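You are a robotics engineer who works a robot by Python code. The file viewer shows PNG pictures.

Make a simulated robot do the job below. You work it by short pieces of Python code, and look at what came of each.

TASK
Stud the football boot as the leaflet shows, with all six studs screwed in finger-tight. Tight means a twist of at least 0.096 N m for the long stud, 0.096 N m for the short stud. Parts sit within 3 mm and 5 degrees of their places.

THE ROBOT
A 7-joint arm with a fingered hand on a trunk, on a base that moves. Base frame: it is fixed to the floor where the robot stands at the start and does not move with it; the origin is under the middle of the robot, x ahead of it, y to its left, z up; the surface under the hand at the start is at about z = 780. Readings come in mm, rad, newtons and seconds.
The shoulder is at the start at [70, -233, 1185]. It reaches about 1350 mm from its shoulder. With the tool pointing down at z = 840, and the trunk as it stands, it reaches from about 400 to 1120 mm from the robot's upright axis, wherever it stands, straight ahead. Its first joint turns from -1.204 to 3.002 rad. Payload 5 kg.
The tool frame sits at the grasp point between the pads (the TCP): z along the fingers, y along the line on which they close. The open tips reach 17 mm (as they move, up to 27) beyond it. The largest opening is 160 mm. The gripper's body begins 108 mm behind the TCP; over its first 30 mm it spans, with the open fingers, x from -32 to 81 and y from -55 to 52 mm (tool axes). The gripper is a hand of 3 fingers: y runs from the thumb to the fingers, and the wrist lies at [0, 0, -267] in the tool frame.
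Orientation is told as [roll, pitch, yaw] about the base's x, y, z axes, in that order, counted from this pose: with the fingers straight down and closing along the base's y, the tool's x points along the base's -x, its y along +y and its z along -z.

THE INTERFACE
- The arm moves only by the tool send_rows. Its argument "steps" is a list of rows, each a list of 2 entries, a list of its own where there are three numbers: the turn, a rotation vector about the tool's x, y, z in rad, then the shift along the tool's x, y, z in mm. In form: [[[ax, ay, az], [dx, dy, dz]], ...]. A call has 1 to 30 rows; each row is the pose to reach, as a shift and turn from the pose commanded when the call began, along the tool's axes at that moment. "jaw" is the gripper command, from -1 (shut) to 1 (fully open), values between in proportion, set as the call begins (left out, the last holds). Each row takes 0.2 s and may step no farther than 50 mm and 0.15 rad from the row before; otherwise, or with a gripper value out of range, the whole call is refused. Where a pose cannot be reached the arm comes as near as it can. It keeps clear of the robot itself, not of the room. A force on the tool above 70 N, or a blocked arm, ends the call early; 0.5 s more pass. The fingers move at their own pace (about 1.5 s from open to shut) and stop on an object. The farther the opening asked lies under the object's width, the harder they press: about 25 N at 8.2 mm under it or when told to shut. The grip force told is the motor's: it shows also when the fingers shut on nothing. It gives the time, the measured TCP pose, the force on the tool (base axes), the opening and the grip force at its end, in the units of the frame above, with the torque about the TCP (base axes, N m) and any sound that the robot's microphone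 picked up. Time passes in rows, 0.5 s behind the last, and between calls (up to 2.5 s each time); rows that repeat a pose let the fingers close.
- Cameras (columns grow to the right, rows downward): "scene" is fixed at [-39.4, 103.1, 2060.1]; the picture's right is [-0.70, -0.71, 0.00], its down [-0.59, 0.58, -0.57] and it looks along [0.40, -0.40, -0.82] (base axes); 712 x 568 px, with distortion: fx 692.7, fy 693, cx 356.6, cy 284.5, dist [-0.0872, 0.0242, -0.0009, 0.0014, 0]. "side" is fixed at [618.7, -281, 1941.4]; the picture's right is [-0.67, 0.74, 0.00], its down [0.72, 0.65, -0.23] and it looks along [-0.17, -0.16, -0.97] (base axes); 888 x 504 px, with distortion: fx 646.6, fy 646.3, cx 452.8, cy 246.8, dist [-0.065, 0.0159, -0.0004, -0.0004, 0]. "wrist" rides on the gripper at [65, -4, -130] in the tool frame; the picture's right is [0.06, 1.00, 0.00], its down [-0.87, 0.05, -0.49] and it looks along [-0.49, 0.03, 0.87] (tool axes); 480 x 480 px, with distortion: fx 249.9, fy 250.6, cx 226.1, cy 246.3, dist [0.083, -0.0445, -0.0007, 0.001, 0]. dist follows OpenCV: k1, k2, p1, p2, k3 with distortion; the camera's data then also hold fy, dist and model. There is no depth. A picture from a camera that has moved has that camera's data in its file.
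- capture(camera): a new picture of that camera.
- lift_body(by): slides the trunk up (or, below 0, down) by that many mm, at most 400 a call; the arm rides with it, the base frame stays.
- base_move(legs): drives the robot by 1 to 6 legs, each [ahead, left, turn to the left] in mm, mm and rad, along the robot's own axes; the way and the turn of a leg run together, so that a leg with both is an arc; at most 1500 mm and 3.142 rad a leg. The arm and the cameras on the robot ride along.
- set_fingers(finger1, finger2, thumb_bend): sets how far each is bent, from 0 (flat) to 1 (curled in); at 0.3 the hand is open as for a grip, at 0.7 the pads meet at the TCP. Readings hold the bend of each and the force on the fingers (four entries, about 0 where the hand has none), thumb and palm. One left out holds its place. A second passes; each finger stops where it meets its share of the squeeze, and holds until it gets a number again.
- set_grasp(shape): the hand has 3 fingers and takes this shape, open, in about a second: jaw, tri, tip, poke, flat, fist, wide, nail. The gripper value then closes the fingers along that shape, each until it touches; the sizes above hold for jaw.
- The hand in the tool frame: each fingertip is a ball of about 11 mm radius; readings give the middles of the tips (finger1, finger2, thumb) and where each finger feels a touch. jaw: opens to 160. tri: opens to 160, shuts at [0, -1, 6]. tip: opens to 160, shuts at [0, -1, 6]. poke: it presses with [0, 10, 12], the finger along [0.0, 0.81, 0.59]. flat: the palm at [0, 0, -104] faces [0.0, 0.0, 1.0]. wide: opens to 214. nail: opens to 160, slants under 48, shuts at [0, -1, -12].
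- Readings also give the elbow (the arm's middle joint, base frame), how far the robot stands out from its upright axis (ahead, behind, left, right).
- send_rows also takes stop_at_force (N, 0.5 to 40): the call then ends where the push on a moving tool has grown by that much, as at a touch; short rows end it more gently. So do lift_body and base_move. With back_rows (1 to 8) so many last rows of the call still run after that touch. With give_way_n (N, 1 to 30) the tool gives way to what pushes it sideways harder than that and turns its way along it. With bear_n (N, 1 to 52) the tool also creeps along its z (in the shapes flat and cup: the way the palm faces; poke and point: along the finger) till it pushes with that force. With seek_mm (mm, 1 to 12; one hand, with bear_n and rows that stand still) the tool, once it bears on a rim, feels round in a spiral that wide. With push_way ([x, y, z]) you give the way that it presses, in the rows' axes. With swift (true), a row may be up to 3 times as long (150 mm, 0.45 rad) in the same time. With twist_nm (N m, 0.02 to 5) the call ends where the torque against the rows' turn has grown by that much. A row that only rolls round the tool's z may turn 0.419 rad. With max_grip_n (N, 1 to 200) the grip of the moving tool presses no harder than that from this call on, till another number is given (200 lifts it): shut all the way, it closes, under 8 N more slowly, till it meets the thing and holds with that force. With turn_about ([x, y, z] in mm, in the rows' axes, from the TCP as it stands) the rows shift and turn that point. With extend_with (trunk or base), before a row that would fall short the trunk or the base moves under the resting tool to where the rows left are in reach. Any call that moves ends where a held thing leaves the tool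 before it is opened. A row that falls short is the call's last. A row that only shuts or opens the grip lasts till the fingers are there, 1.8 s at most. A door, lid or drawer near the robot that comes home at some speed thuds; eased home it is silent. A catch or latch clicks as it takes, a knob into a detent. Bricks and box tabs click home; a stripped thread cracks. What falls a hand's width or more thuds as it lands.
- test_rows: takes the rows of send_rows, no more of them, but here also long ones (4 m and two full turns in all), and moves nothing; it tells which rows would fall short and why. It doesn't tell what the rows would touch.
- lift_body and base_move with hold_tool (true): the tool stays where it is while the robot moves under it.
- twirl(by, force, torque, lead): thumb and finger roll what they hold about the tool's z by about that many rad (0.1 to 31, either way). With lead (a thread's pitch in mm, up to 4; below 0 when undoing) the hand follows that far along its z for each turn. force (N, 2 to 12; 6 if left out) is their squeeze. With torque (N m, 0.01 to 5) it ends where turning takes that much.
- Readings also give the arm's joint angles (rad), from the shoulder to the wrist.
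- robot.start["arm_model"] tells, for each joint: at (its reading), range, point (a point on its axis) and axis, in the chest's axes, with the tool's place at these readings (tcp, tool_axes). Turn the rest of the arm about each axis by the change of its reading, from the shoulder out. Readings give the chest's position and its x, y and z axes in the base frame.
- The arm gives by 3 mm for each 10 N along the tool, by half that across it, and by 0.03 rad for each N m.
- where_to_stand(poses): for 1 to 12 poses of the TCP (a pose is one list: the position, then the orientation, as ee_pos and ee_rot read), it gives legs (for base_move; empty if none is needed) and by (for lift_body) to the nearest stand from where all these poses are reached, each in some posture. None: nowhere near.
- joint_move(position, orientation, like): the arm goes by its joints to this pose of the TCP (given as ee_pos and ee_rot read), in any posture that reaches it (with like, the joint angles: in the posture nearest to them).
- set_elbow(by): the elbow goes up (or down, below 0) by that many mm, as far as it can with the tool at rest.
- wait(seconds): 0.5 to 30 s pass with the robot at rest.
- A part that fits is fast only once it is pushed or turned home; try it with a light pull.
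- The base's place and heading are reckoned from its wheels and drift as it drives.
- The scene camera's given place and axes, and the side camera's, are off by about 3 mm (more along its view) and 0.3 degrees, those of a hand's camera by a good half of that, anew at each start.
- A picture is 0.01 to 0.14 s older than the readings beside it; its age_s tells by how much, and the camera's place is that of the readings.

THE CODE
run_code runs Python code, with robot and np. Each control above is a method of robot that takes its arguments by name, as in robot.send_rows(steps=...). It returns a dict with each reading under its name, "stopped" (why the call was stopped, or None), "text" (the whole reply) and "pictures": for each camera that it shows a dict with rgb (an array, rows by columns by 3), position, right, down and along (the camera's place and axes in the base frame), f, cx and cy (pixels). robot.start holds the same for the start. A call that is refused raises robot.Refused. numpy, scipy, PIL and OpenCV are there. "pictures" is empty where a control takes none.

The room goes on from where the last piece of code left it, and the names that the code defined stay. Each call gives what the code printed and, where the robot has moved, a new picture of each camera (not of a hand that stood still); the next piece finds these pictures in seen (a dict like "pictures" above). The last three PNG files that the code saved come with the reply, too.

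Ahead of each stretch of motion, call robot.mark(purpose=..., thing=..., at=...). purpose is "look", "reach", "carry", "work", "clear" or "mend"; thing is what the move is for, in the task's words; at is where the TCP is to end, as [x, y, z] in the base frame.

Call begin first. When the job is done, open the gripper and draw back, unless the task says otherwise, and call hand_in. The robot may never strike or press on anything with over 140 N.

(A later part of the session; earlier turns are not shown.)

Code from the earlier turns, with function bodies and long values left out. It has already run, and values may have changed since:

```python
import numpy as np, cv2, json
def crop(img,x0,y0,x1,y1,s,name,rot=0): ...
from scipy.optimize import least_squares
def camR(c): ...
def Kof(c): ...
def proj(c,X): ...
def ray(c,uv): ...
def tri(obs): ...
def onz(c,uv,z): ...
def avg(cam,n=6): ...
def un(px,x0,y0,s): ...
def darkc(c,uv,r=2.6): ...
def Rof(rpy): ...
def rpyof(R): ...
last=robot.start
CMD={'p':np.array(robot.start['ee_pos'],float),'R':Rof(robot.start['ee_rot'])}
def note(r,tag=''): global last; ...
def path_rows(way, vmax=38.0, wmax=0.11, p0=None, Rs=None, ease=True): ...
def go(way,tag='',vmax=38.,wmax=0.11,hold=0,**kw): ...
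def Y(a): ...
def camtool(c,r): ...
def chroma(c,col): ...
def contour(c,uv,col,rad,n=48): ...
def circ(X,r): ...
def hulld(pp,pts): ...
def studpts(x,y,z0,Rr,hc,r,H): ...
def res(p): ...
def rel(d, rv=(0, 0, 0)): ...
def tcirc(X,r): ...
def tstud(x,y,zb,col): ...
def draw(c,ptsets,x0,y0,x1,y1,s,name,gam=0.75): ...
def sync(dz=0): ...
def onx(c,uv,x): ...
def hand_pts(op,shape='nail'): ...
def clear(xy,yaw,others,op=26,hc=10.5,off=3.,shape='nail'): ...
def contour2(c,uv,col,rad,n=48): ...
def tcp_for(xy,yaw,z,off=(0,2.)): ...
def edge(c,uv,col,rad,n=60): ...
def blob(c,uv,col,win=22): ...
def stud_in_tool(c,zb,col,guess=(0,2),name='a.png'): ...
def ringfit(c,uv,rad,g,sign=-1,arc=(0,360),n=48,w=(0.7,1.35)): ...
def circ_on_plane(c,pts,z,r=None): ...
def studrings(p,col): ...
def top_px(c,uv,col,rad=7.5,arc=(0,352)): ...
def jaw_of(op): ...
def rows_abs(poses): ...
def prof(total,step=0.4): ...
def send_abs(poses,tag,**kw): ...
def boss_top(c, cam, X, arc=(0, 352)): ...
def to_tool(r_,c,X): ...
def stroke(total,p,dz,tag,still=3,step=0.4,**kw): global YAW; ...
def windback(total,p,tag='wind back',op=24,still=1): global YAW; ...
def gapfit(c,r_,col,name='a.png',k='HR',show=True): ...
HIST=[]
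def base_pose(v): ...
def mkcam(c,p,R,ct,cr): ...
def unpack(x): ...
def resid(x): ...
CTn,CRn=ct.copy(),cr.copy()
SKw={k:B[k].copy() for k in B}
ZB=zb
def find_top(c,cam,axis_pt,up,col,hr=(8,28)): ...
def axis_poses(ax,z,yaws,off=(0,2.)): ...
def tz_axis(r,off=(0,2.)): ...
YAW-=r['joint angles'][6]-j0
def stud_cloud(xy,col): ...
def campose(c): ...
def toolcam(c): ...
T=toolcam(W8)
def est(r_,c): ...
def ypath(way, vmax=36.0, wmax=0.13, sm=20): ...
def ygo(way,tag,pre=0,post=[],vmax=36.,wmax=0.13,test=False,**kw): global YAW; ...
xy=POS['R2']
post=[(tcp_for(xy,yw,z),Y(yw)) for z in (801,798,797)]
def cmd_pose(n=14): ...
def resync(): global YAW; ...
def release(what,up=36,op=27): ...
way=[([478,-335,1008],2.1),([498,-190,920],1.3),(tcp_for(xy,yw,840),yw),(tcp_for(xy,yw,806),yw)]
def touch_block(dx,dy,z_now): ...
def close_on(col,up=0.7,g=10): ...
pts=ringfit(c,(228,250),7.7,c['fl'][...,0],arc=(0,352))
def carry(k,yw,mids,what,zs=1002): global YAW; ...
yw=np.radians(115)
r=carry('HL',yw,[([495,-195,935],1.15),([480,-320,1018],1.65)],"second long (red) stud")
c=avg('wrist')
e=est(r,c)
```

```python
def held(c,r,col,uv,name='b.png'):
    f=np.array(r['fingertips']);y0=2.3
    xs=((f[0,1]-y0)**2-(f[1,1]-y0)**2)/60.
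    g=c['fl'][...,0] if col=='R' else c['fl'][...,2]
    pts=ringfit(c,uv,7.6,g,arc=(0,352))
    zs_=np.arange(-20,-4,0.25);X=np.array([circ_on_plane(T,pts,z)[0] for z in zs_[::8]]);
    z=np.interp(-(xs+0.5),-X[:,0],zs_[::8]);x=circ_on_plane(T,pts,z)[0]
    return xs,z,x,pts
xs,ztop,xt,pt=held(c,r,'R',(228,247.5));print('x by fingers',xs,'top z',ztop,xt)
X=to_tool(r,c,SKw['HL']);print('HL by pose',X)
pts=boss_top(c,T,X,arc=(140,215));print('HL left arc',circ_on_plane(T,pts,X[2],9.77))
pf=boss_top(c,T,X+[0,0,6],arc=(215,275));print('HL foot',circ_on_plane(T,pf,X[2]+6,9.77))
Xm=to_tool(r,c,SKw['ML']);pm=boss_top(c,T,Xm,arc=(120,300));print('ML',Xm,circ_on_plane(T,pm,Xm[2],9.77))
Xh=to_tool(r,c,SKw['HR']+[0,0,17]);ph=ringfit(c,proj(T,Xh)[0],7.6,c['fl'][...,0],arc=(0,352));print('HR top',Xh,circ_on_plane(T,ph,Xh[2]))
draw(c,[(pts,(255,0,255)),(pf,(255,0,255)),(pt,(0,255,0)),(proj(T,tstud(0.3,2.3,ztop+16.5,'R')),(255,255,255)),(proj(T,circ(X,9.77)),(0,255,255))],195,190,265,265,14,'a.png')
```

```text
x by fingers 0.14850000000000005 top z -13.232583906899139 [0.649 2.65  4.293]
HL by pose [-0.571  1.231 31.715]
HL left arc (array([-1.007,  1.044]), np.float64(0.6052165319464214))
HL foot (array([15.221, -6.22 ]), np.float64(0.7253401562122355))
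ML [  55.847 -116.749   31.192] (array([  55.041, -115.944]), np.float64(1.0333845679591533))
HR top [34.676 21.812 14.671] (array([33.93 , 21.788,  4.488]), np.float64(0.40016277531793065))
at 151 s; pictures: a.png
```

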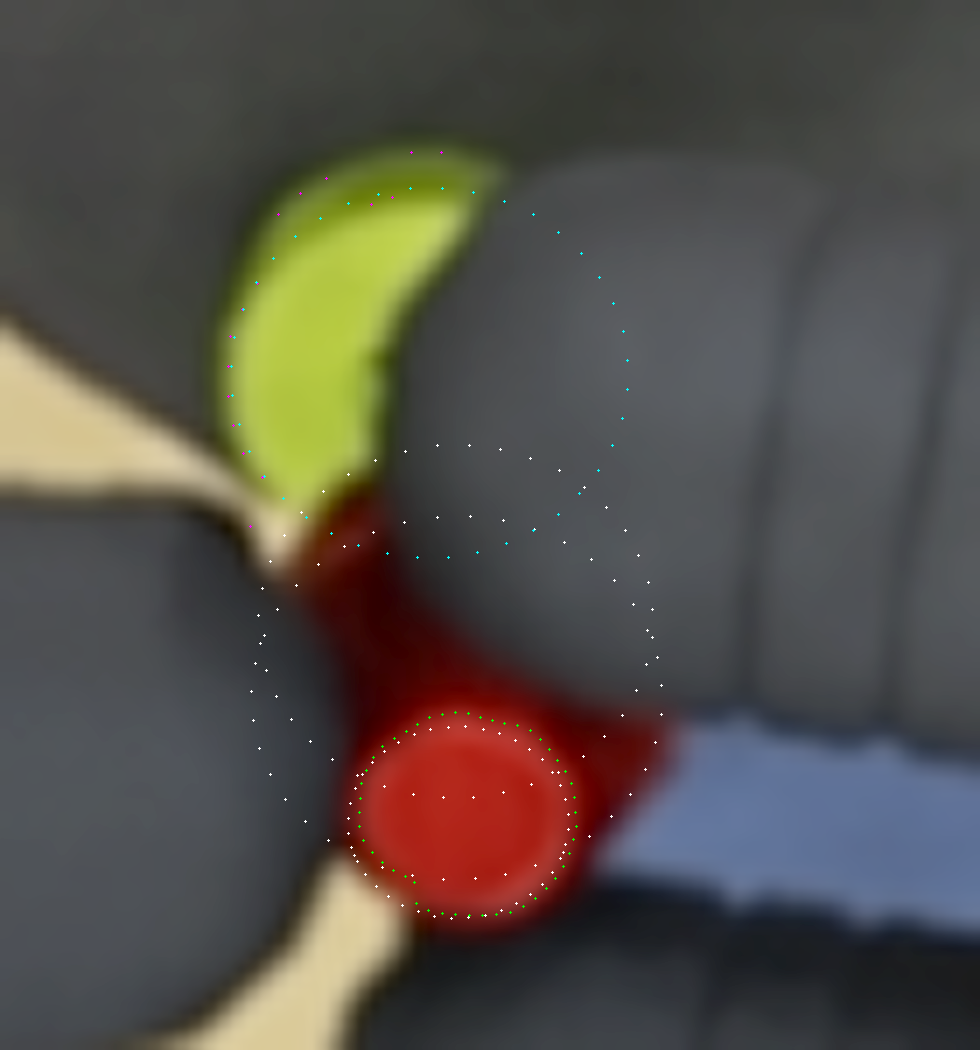

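```python
def insert(dx,dy,z_now,z_slow,n=12):
    h=z_now-z_slow
    rows=[[[0,0,0],[dx*a,dy*a,h*b]] for a,b in((0.6,0.25),(1,0.6),(1,0.88),(1,1))]
    r=note(robot.send_rows(steps=rows),'approach')
    c=avg('wrist',2)
    r=note(robot.send_rows(steps=[[[0,0,0],[0,0,0.9*(i+1)]] for i in range(n)],stop_at_force=1.5),'touch');print(r['fingertips'],r['finger forces'],r.get('touch'))
    return c,r
c0,r=insert(-1.0,-1.8,e[2],982)
c=avg('wrist');e=est(r,c);print(e)
crop(c0['rgb'],180,190,280,280,10,'a.png');crop(c['rgb'],180,190,280,280,10,'b.png')
```

```text
approach | t 152.3 stop: None | pos [472.1, -418.3, 982.0] rot [0.002, 0.003, 2.006] | F [-0.6, 0.4, 0.3] T [0.0, -0.02, 0.01] | open 0.0 grip 10.0
touch | t 154.0 stop: stopped in row 6: the force on the tool changed by as much as was asked; the commanded pose now lies on the row's line, as far along as the tool got | pos [472.5, -418.1, 979.5] rot [0.0, 0.003, 2.008] | F [0.5, -3.6, 1.2] T [0.03, 0.01, 0.03] | open 0.0 grip 9.9
[[15.1, 9.1, -10.6], [-15.1, 4.7, -12.8], [0.7, -12.0, -13.1]] [9.7, 1.8, 0.0, 0.0, 7.0, 0.0] [[7.9, 6.5, -6.6], [-6.1, 7.3, -10.1], [0.9, -3.4, -2.9]]
[ 473.308 -418.164  979.268]
at 154 s; pictures: scene, wrist, side, a.png, b.png
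```

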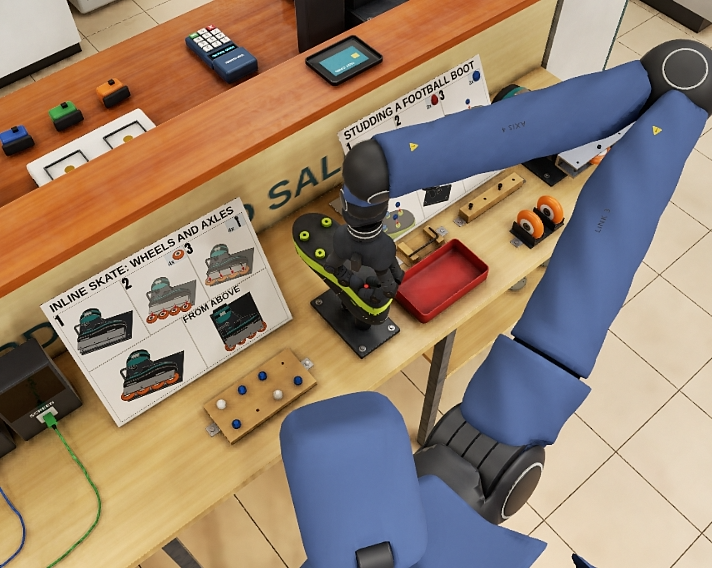

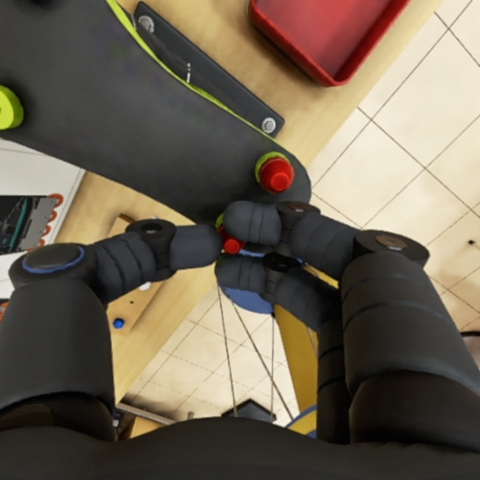

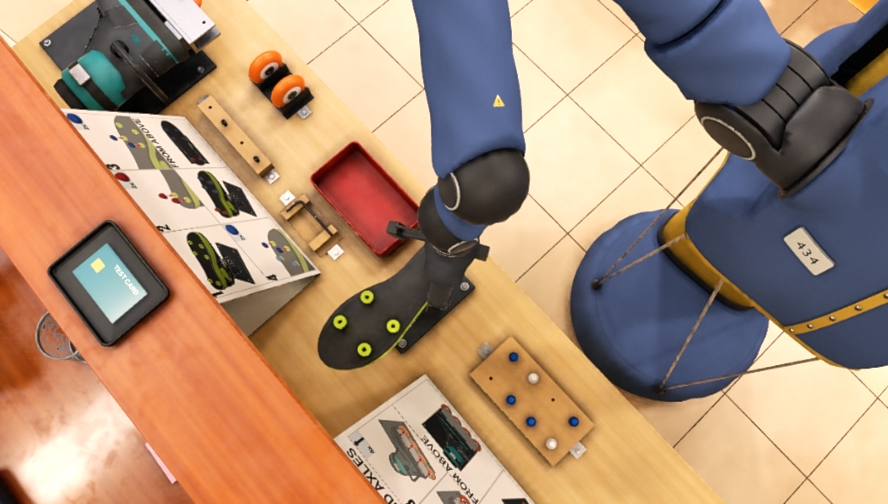

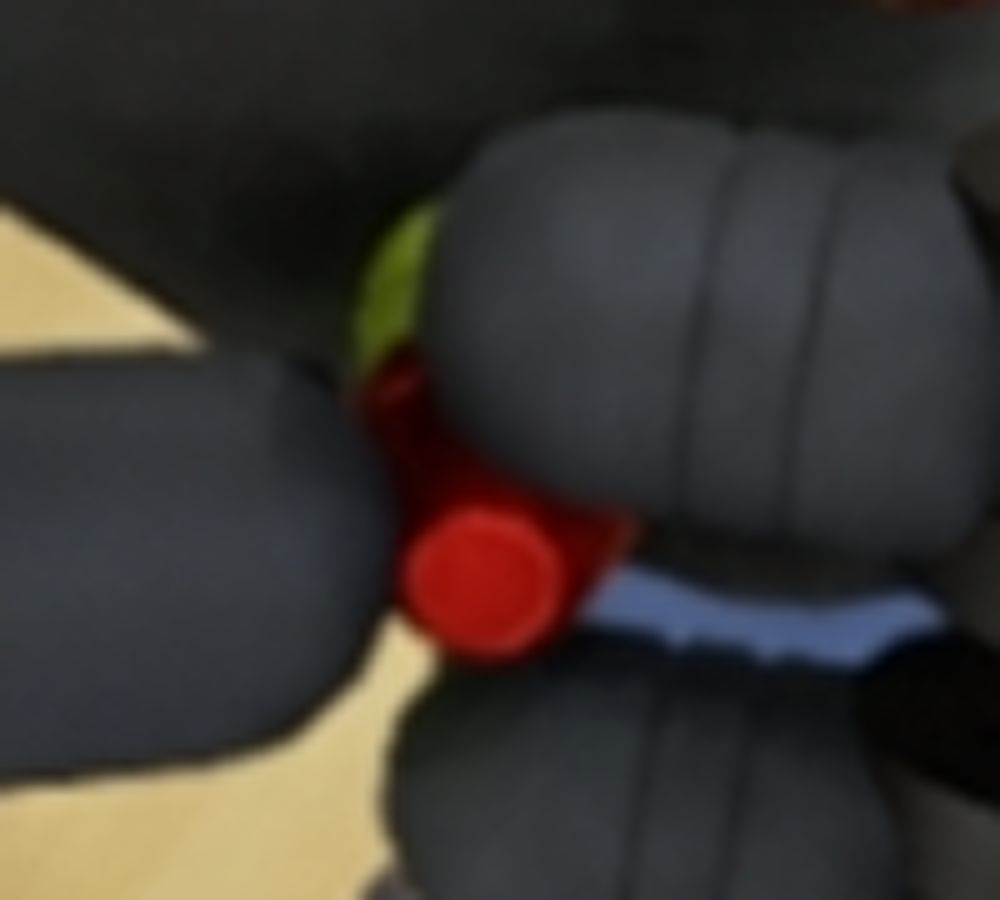

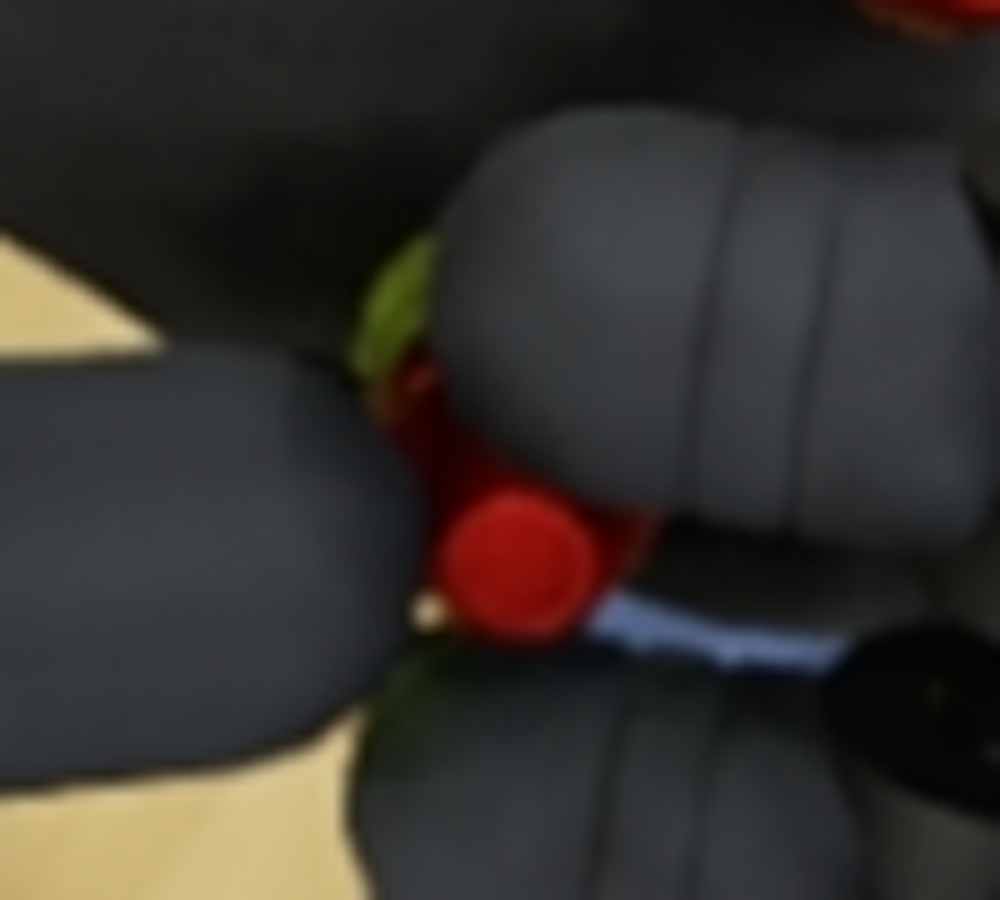

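```python
def axis_by_top(c,r,k,ref,h,col):
    Xh=to_tool(r,c,SKw[ref]+[0,0,h]);g=c['fl'][...,0] if col=='R' else c['fl'][...,2]
    uv=proj(T,Xh)[0]
    for it in range(2):
        ph=ringfit(c,uv,4.2*250/np.linalg.norm(Xh-CTn),g,arc=(0,352),w=(0.75,1.4));x,_=circ_on_plane(T,ph,Xh[2]);uv=proj(T,[x[0],x[1],Xh[2]])[0]
    return to_tool(r,c,SKw[k])[:2]+x[:2]-Xh[:2]
a=axis_by_top(c,r,'HL','HR',17,'R');print('axis in tool',a,to_tool(r,c,SKw['HL']))
print([(z,circ_on_plane(T,ringfit(c,(231.3,246.2),7.6,c['fl'][...,0],arc=(0,352)),z)[0]) for z in(-12,-11)])
resync()
AXm=(e+Rof(r['ee_rot'])@[a[0],a[1],0])[:2];AXc=(CMD['p']+CMD['R']@[a[0],a[1],0])[:2];print(AXm,AXc,SKw['HL'])
```

```text
axis in tool [0.157 4.876] [-0.234  5.123 10.06 ]
[(-12, array([1.144, 4.502, 4.192])), (-11, array([0.578, 4.565, 4.228]))]
commanded [ 471.802 -417.302  979.466] [0.001 0.001 2.007] 0.26 14 measured [472.5, -418.1, 979.5] [0.0, 0.003, 2.008]
[ 468.957 -420.371] [ 467.45  -419.506] [ 468.58  -420.149  969.207]
at 154 s; pictures: scene, wrist, side
```

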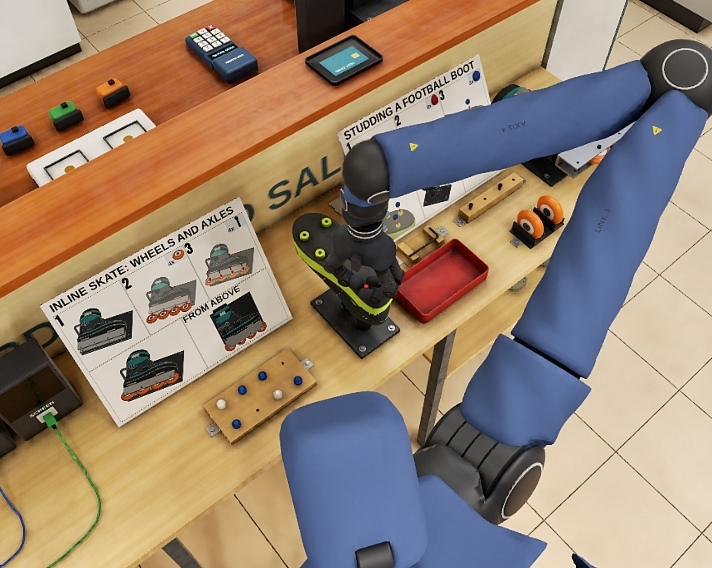

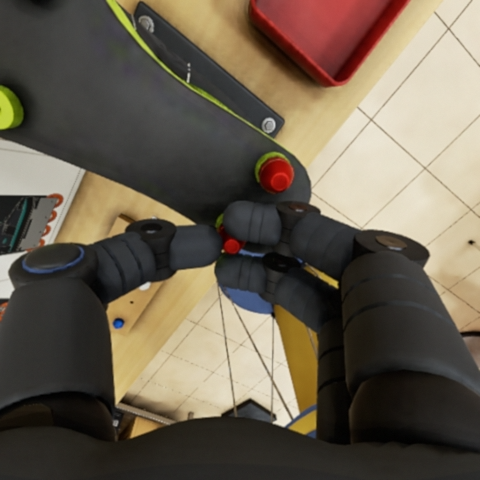

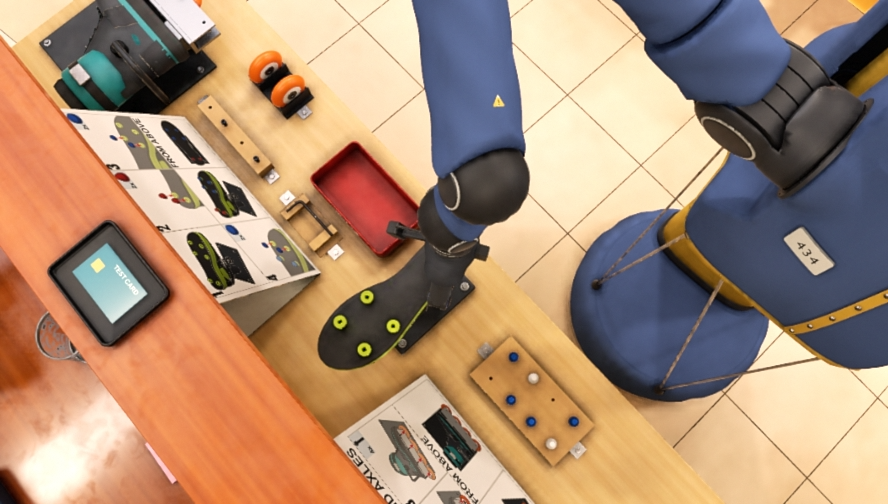

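```python
def prof2(total,step=0.38):
    n=max(2,int(np.ceil(abs(total)/step+0.6)));w=np.ones(n)
    if n>=3: w[0]=w[-1]=0.7
    return np.cumsum(w)/w.sum()*total
def arc(ax,z0,z1,y0,y1,off=(0,2.),step=0.38):
    a=prof2(y1-y0,step)
    return [(np.array([ax[0],ax[1],z0+(z1-z0)*x/(y1-y0)])-Y(y0+x)@[off[0],off[1],0],Y(y0+x)) for x in a]
def at(ax,z,y,off=(0,2.)): return (np.array([ax[0],ax[1],z])-Y(y)@[off[0],off[1],0],Y(y))
robot.mark(purpose="work",thing="second long (red) stud: screw into the left heel socket",at=[468.6,-420.1,971.5])
AX=SKw['HL'][:2].copy();YA,YB=np.radians(115),np.radians(37)
poses=[at(AX,978.6,YA,(0.3,3))]+arc(AX,978.6,978.0,YA,YB,(0.3,3))
try:
    r=send_abs(poses,'first stroke',twist_nm=0.12);STEP=0.38
except robot.Refused as ex:
    print('refused',ex);STEP=0.14
    r=send_abs([at(AX,978.6,YA,(0.3,3))]+arc(AX,978.6,978.0,YA,YB,(0.3,3),STEP),'first stroke',twist_nm=0.12)
assert r['stopped'] is None
YAW=YB
```

```text
first stroke | t 155.6 stop: None | pos [472.4, -423.2, 979.6] rot [-0.002, -0.004, 0.65] | F [2.8, -5.1, 4.0] T [0.01, -0.03, 0.0] | open 0.0 grip 10.1
     j7 0.445 tips [[15.3, 7.8, -12.2], [-14.9, 4.4, -14.2], [0.1, -13.6, -12.6]] ff [6.5, 1.2, 0.0, 0.0, 10.7, 0.0] [[7.3, 5.8, -7.9], [-6.0, 4.9, -11.0], [0.9, -4.5, -3.0]]
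at 156 s; pictures: scene, wrist, side
```

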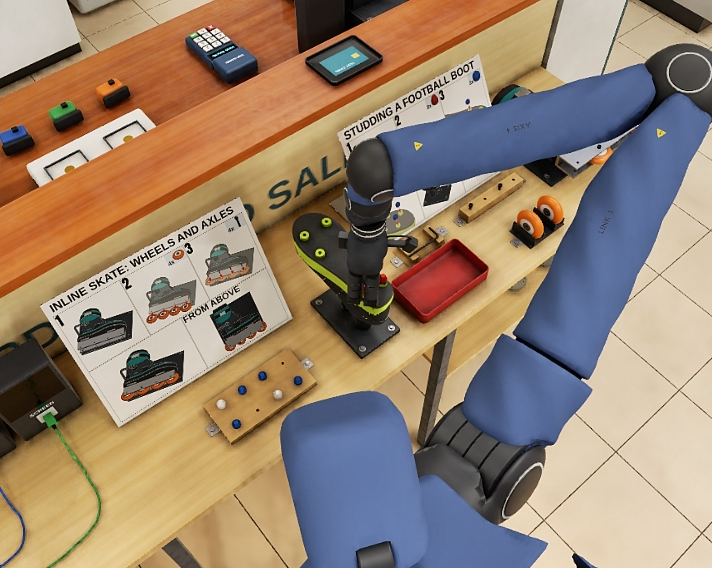

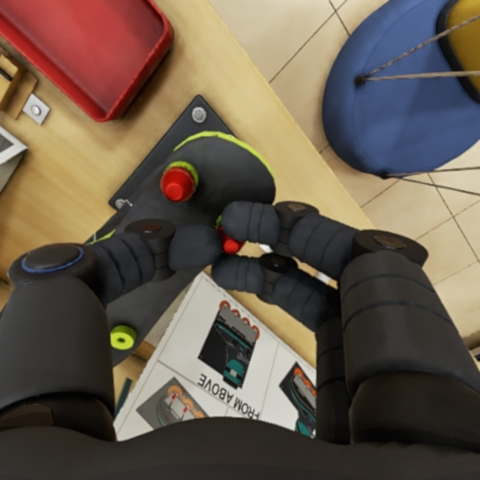

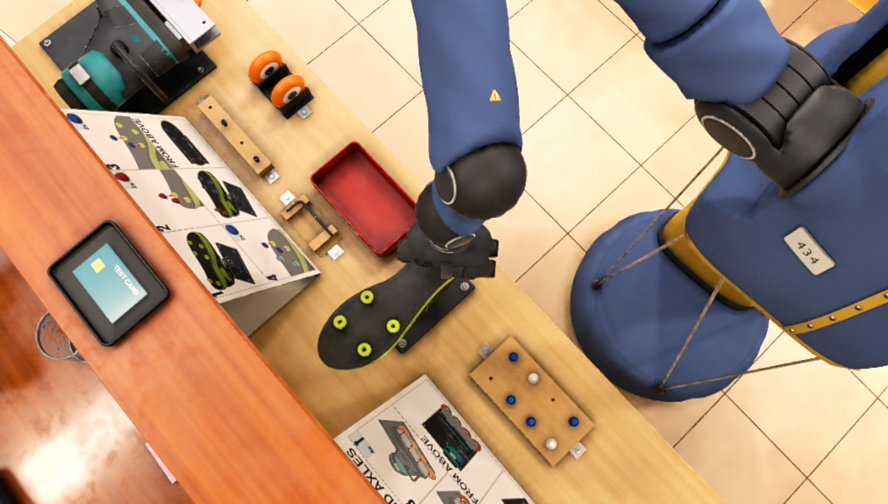

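```python
def back(ax,z1,y1,op=20,off=(0,2.),tag='back'):
    global YAW
    z0=CMD['p'][2]
    r=send_abs([at(ax,z0,YAW,off)]+arc(ax,z0,z1,YAW,y1,off),tag,jaw=jaw_of(op));YAW=y1;return r
def fwd(ax,z1,y1,still=3,off=(0,2.),tw=0.1,g=10,tag='stroke',step=0.38):
    global YAW
    z0=CMD['p'][2];j0=last['joint angles'][6]
    r=send_abs([at(ax,z0,YAW,off)]*still+arc(ax,z0,z1,YAW,y1,off,step),tag,jaw=-1,max_grip_n=g,twist_nm=tw)
    YAW=y1 if r['stopped'] is None else YAW-(r['joint angles'][6]-j0)
    return r
def height(c,r,k,col,name='a.png'):
    # stud top over the socket top, from the socket's foot outline in the same picture
    X=to_tool(r,c,SKw[k])
    for it in range(2):
        pts=boss_top(c,T,X+[0,0,6],arc=(215,325));xb,e_=circ_on_plane(T,pts,X[2]+6,9.8);X[:2]=xb
    b=find_top(c,T,X,np.array([0,0,-1.]),col,hr=(8,26))
    pt=top_px(c,b[1],col,7.6,arc=(0,352))
    s2=least_squares(lambda p:np.linalg.norm(np.array([onz(T,q,p[0])[:2] for q in pt])-[X[0],p[2]],axis=1)-p[1],[X[2]-b[2],4.1,X[1]],loss='soft_l1',f_scale=.2)
    if name: draw(c,[(pts,(255,0,255)),(pt,(0,255,0))],190,195,265,270,11,name)
    return dict(axis=X.round(2),h=round(X[2]-s2.x[0],2),ytop=round(s2.x[2],2),fit=round(e_,2))
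print('first stud seated:',height(*HIST[2],'HR','R',None))
r=back(AX,973,YA);c=avg('wrist',3);print(height(c,r,'HL','R'))
for i in range(3):
    r=fwd(AX,CMD['p'][2]-0.2,YB)
    if r['stopped']: break
    r=back(AX,CMD['p'][2],YA)
c=avg('wrist',3);print(height(c,r,'HL','R','b.png'))
```

```text
first stud seated: {'axis': array([0.38, 0.07, 1.77]), 'h': np.float64(16.97), 'ytop': np.float64(0.13), 'fit': np.float64(0.05)}
back | t 157.2 stop: None | pos [471.0, -418.6, 972.9] rot [0.0, -0.001, 2.012] | F [-0.2, 0.4, 0.2] T [0.01, -0.01, -0.03] | open 19.4 grip 0.0
     j7 -0.904 tips [[14.7, 21.2, -11.8], [-14.3, 20.8, -12.1], [-0.8, -22.2, -13.3]] ff [0.0, 0.0, 0.0, 0.1, 0.0, 0.1] None 
{'axis': array([0.77, 3.23, 3.83]), 'h': np.float64(20.07), 'ytop': np.float64(3.31), 'fit': np.float64(0.07)}
stroke | t 160.2 stop: None | pos [469.7, -422.3, 972.6] rot [0.003, -0.003, 0.645] | F [2.3, 0.7, 3.1] T [0.03, 0.01, 0.04] | open 3.4 grip 10.3
     j7 0.45 tips [[15.2, 12.1, -11.6], [-14.8, 8.7, -11.7], [-0.6, -15.5, -13.1]] ff [5.6, 4.0, 0.0, 0.0, 9.1, 0.0] [[9.4, 4.7, -6.9], [-6.7, 6.5, -10.0], [-0.2, -7.0, -9.9]] 
back | t 162.7 stop: None | pos [469.6, -419.0, 973.3] rot [0.006, -0.004, 2.007] | F [0.1, 0.4, 0.3] T [0.0, 0.01, 0.01] | open 19.5 grip 0.1
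     j7 -0.902 tips [[14.7, 19.6, -12.8], [-14.6, 21.3, -11.4], [-0.3, -21.8, -13.0]] ff [0.1, 0.1, 0.1, 0.0, 0.0, 0.1] None 
stroke | t 165.2 stop: None | pos [470.9, -421.5, 972.8] rot [-0.002, -0.003, 0.641] | F [2.3, -1.7, -0.5] T [0.02, 0.0, -0.02] | open 2.8 grip 9.8
     j7 0.456 tips [[14.6, 11.1, -12.9], [-15.1, 10.5, -12.1], [-0.8, -15.4, -12.3]] ff [5.9, 3.5, 0.0, 0.0, 8.9, 0.1] [[7.9, 7.5, -8.2], [-9.1, 5.3, -10.5], [-0.9, -5.8, -9.7]] 
back | t 167.7 stop: None | pos [471.3, -418.5, 972.4] rot [0.003, -0.002, 2.011] | F [0.2, 0.4, 0.7] T [0.0, 0.02, 0.01] | open 20.1 grip 0.0
     j7 -0.908 tips [[15.5, 20.8, -12.2], [-14.5, 21.1, -12.3], [0.7, -21.6, -13.4]] ff [0.0, 0.1, 0.1, 0.0, 0.0, 0.0] None 
stroke | t 170.8 stop: None | pos [469.2, -422.0, 973.0] rot [0.003, 0.001, 0.643] | F [1.2, -2.5, -0.5] T [0.03, 0.03, 0.02] | open 2.5 grip 7.3
     j7 0.456 tips [[15.2, 9.1, -11.1], [-14.6, 10.2, -11.8], [0.0, -16.2, -14.4]] ff [7.2, 4.5, 0.0, 0.0, 8.6, 0.1] [[8.0, 4.9, -9.8], [-8.2, 6.6, -8.3], [-0.7, -7.0, -9.7]] 
back | t 173.0 stop: None | pos [471.8, -418.3, 972.9] rot [0.004, -0.004, 2.011] | F [0.4, 0.8, 0.0] T [0.0, -0.02, -0.04] | open 20.0 grip 0.1
     j7 -0.908 tips [[15.1, 21.1, -12.0], [-14.7, 21.5, -10.7], [0.2, -23.4, -13.0]] ff [0.0, 0.0, 0.1, 0.1, 0.1, 0.1] None 
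{'axis': array([0.28, 3.36, 4.04]), 'h': np.float64(19.79), 'ytop': np.float64(3.57), 'fit': np.float64(0.07)}
at 173 s; pictures: scene, wrist, side, a.png, b.png
```

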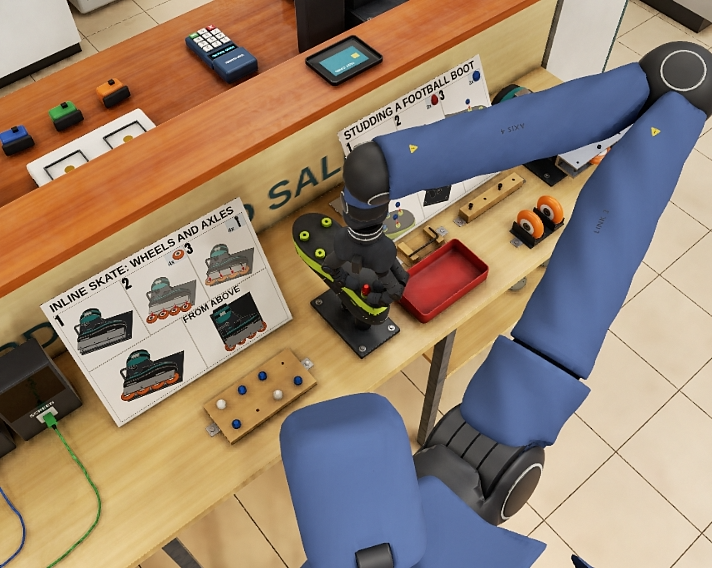

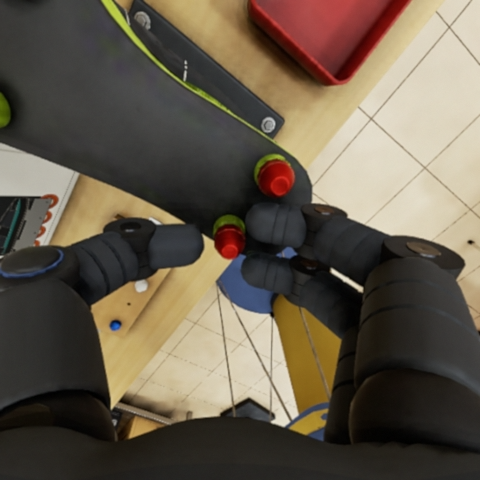

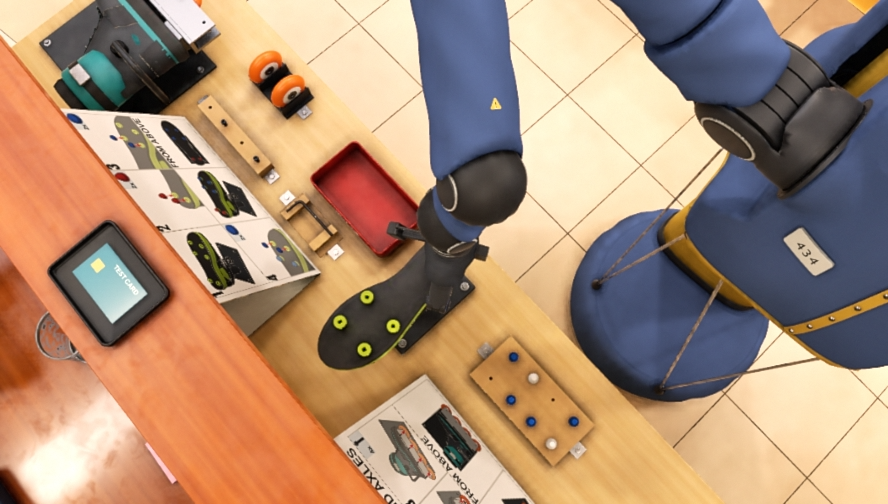

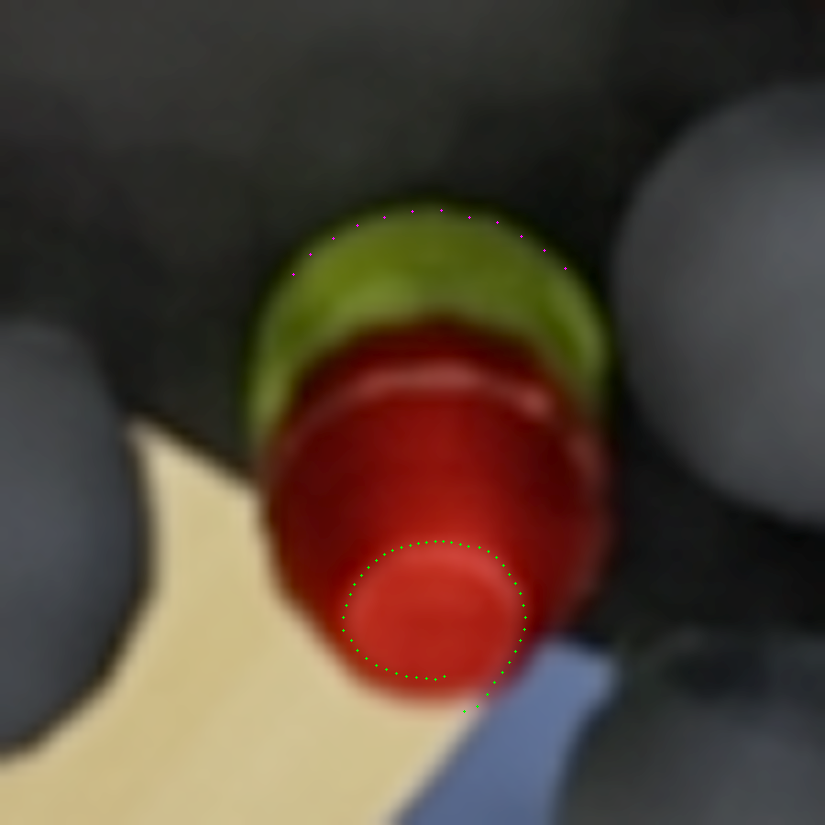

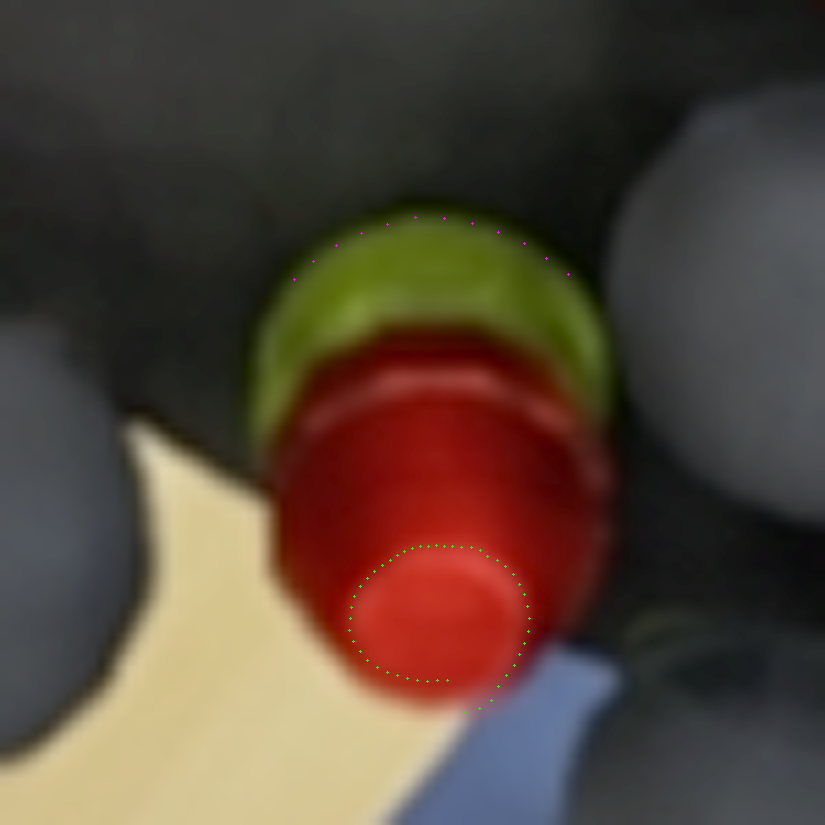

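```python
AX=AX+0.6*(Y(YA)@[0.4,1,0])[:2]
for i in range(6):
    r=fwd(AX,max(971.6,CMD['p'][2]-0.15),YB)
    if r['stopped']: print(r['stopped']);break
    r=back(AX,CMD['p'][2],YA)
    if i%2: c=avg('wrist',3);print(height(c,r,'HL','R','b.png'))
```

```text
stroke | t 175.7 stop: None | pos [469.2, -422.0, 972.7] rot [0.004, -0.002, 0.644] | F [0.8, -1.5, 1.2] T [0.02, -0.02, 0.03] | open 2.1 grip 10.5
     j7 0.454 tips [[15.5, 8.4, -12.4], [-15.2, 8.6, -12.1], [0.0, -15.9, -13.2]] ff [4.8, 4.9, 0.0, 0.0, 9.5, 0.0] [[8.0, 5.4, -9.7], [-8.3, 4.6, -10.4], [0.6, -6.7, -9.4]] 
back | t 178.1 stop: None | pos [470.2, -419.9, 972.6] rot [0.003, -0.002, 2.009] | F [-0.1, -0.8, -0.4] T [0.03, -0.02, -0.01] | open 21.0 grip 0.0
     j7 -0.906 tips [[15.5, 19.8, -11.7], [-14.9, 20.9, -12.5], [-0.2, -22.4, -13.4]] ff [0.1, 0.1, 0.0, 0.0, 0.0, 0.0] None 
stroke | t 180.7 stop: None | pos [470.0, -421.7, 971.8] rot [-0.003, -0.003, 0.642] | F [-1.8, 0.1, 2.0] T [-0.03, -0.06, 0.0] | open 2.6 grip 9.9
     j7 0.456 tips [[15.2, 8.3, -12.6], [-15.0, 10.2, -11.3], [-0.2, -15.9, -14.0]] ff [7.2, 5.1, 0.0, 0.0, 7.1, 0.0] [[7.7, 4.9, -10.7], [-7.7, 5.7, -10.5], [-0.6, -6.9, -10.1]] 
back | t 183.0 stop: None | pos [470.3, -419.4, 972.7] rot [0.001, 0.0, 2.013] | F [-0.1, 0.8, 0.1] T [0.01, 0.02, -0.01] | open 19.9 grip 0.1
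     j7 -0.908 tips [[14.6, 20.7, -12.4], [-15.2, 21.2, -12.1], [0.2, -21.8, -12.9]] ff [0.0, 0.0, 0.1, 0.0, 0.0, 0.0] None 
{'axis': array([0.57, 1.38, 2.99]), 'h': np.float64(18.94), 'ytop': np.float64(1.52), 'fit': np.float64(0.09)}
stroke | t 185.7 stop: None | pos [469.0, -422.6, 971.9] rot [0.003, -0.001, 0.64] | F [-1.3, -0.9, 2.6] T [0.02, -0.05, 0.04] | open 2.7 grip 10.3
     j7 0.454 tips [[15.8, 9.0, -13.1], [-15.7, 9.9, -11.5], [-0.3, -16.3, -12.5]] ff [4.6, 5.7, 0.0, 0.0, 7.7, 0.0] [[7.7, 5.8, -9.8], [-8.8, 5.7, -10.0], [1.1, -6.9, -11.2]] 
back | t 188.4 stop: None | pos [469.7, -419.9, 971.8] rot [0.005, -0.001, 2.006] | F [-1.2, 0.2, 1.0] T [0.03, -0.04, -0.02] | open 20.7 grip 0.0
     j7 -0.902 tips [[15.2, 20.2, -12.5], [-14.6, 20.3, -12.3], [0.2, -22.0, -13.5]] ff [0.0, 0.0, 0.0, 0.0, 0.0, 0.1] None 
stroke | t 191.3 stop: None | pos [469.5, -422.4, 971.3] rot [0.005, -0.003, 0.641] | F [3.6, 1.8, 0.0] T [0.01, 0.01, 0.02] | open 3.3 grip 9.8
     j7 0.452 tips [[15.0, 10.3, -11.9], [-15.4, 10.8, -12.0], [0.6, -15.2, -12.7]] ff [4.2, 5.5, 0.1, 0.0, 7.0, 0.1] [[7.7, 6.3, -11.3], [-8.9, 7.1, -9.4], [-0.5, -5.2, -10.8]] 
back | t 193.8 stop: None | pos [469.8, -419.0, 972.0] rot [0.001, -0.001, 2.007] | F [0.0, 0.3, 1.1] T [0.03, -0.03, 0.02] | open 20.2 grip 0.0
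     j7 -0.901 tips [[15.8, 20.2, -12.1], [-15.2, 20.3, -11.6], [0.1, -21.8, -13.5]] ff [0.0, 0.0, 0.0, 0.0, 0.0, 0.0] None 
{'axis': array([0.39, 2.21, 2.53]), 'h': np.float64(18.77), 'ytop': np.float64(2.34), 'fit': np.float64(0.05)}
stroke | t 196.7 stop: None | pos [469.9, -422.2, 971.8] rot [0.001, -0.001, 0.642] | F [-2.0, 1.7, -0.3] T [0.01, -0.03, 0.03] | open 1.8 grip 9.4
     j7 0.456 tips [[14.9, 9.2, -11.4], [-15.1, 10.0, -10.8], [0.6, -16.3, -13.2]] ff [5.4, 5.8, 0.1, 0.0, 5.0, 0.0] [[8.2, 5.1, -10.1], [-9.6, 5.1, -9.7], [1.1, -7.5, -10.4]] 
back | t 199.3 stop: None | pos [470.2, -419.6, 971.7] rot [0.005, -0.003, 2.009] | F [-0.5, 0.2, 1.0] T [-0.01, -0.02, 0.01] | open 20.3 grip 0.0
     j7 -0.906 tips [[14.2, 20.4, -10.7], [-15.1, 21.1, -10.6], [-0.1, -22.0, -13.4]] ff [0.1, 0.1, 0.0, 0.0, 0.0, 0.0] None 
stroke | t 202.2 stop: None | pos [470.7, -422.2, 971.4] rot [0.006, -0.005, 0.643] | F [0.8, 0.2, -0.2] T [0.02, -0.01, 0.0] | open 2.9 grip 9.9
     j7 0.45 tips [[15.8, 9.8, -11.4], [-15.2, 10.9, -12.6], [0.1, -14.3, -14.3]] ff [5.7, 5.0, 0.0, 0.0, 7.1, 0.0] [[8.0, 5.8, -9.9], [-7.8, 6.2, -7.7], [-1.4, -6.2, -10.1]] 
back | t 204.7 stop: None | pos [470.8, -419.0, 972.1] rot [0.0, -0.001, 2.009] | F [-0.4, -0.7, 0.5] T [0.01, -0.02, -0.02] | open 20.8 grip 0.2
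     j7 -0.906 tips [[14.7, 20.5, -11.6], [-14.2, 21.3, -12.4], [0.3, -21.6, -13.4]] ff [0.0, 0.0, 0.0, 0.0, 0.1, 0.0] None 
{'axis': array([-0.29,  2.1 ,  3.5 ]), 'h': np.float64(18.41), 'ytop': np.float64(2.24), 'fit': np.float64(0.06)}
at 205 s; pictures: scene, wrist, side, b.png
```

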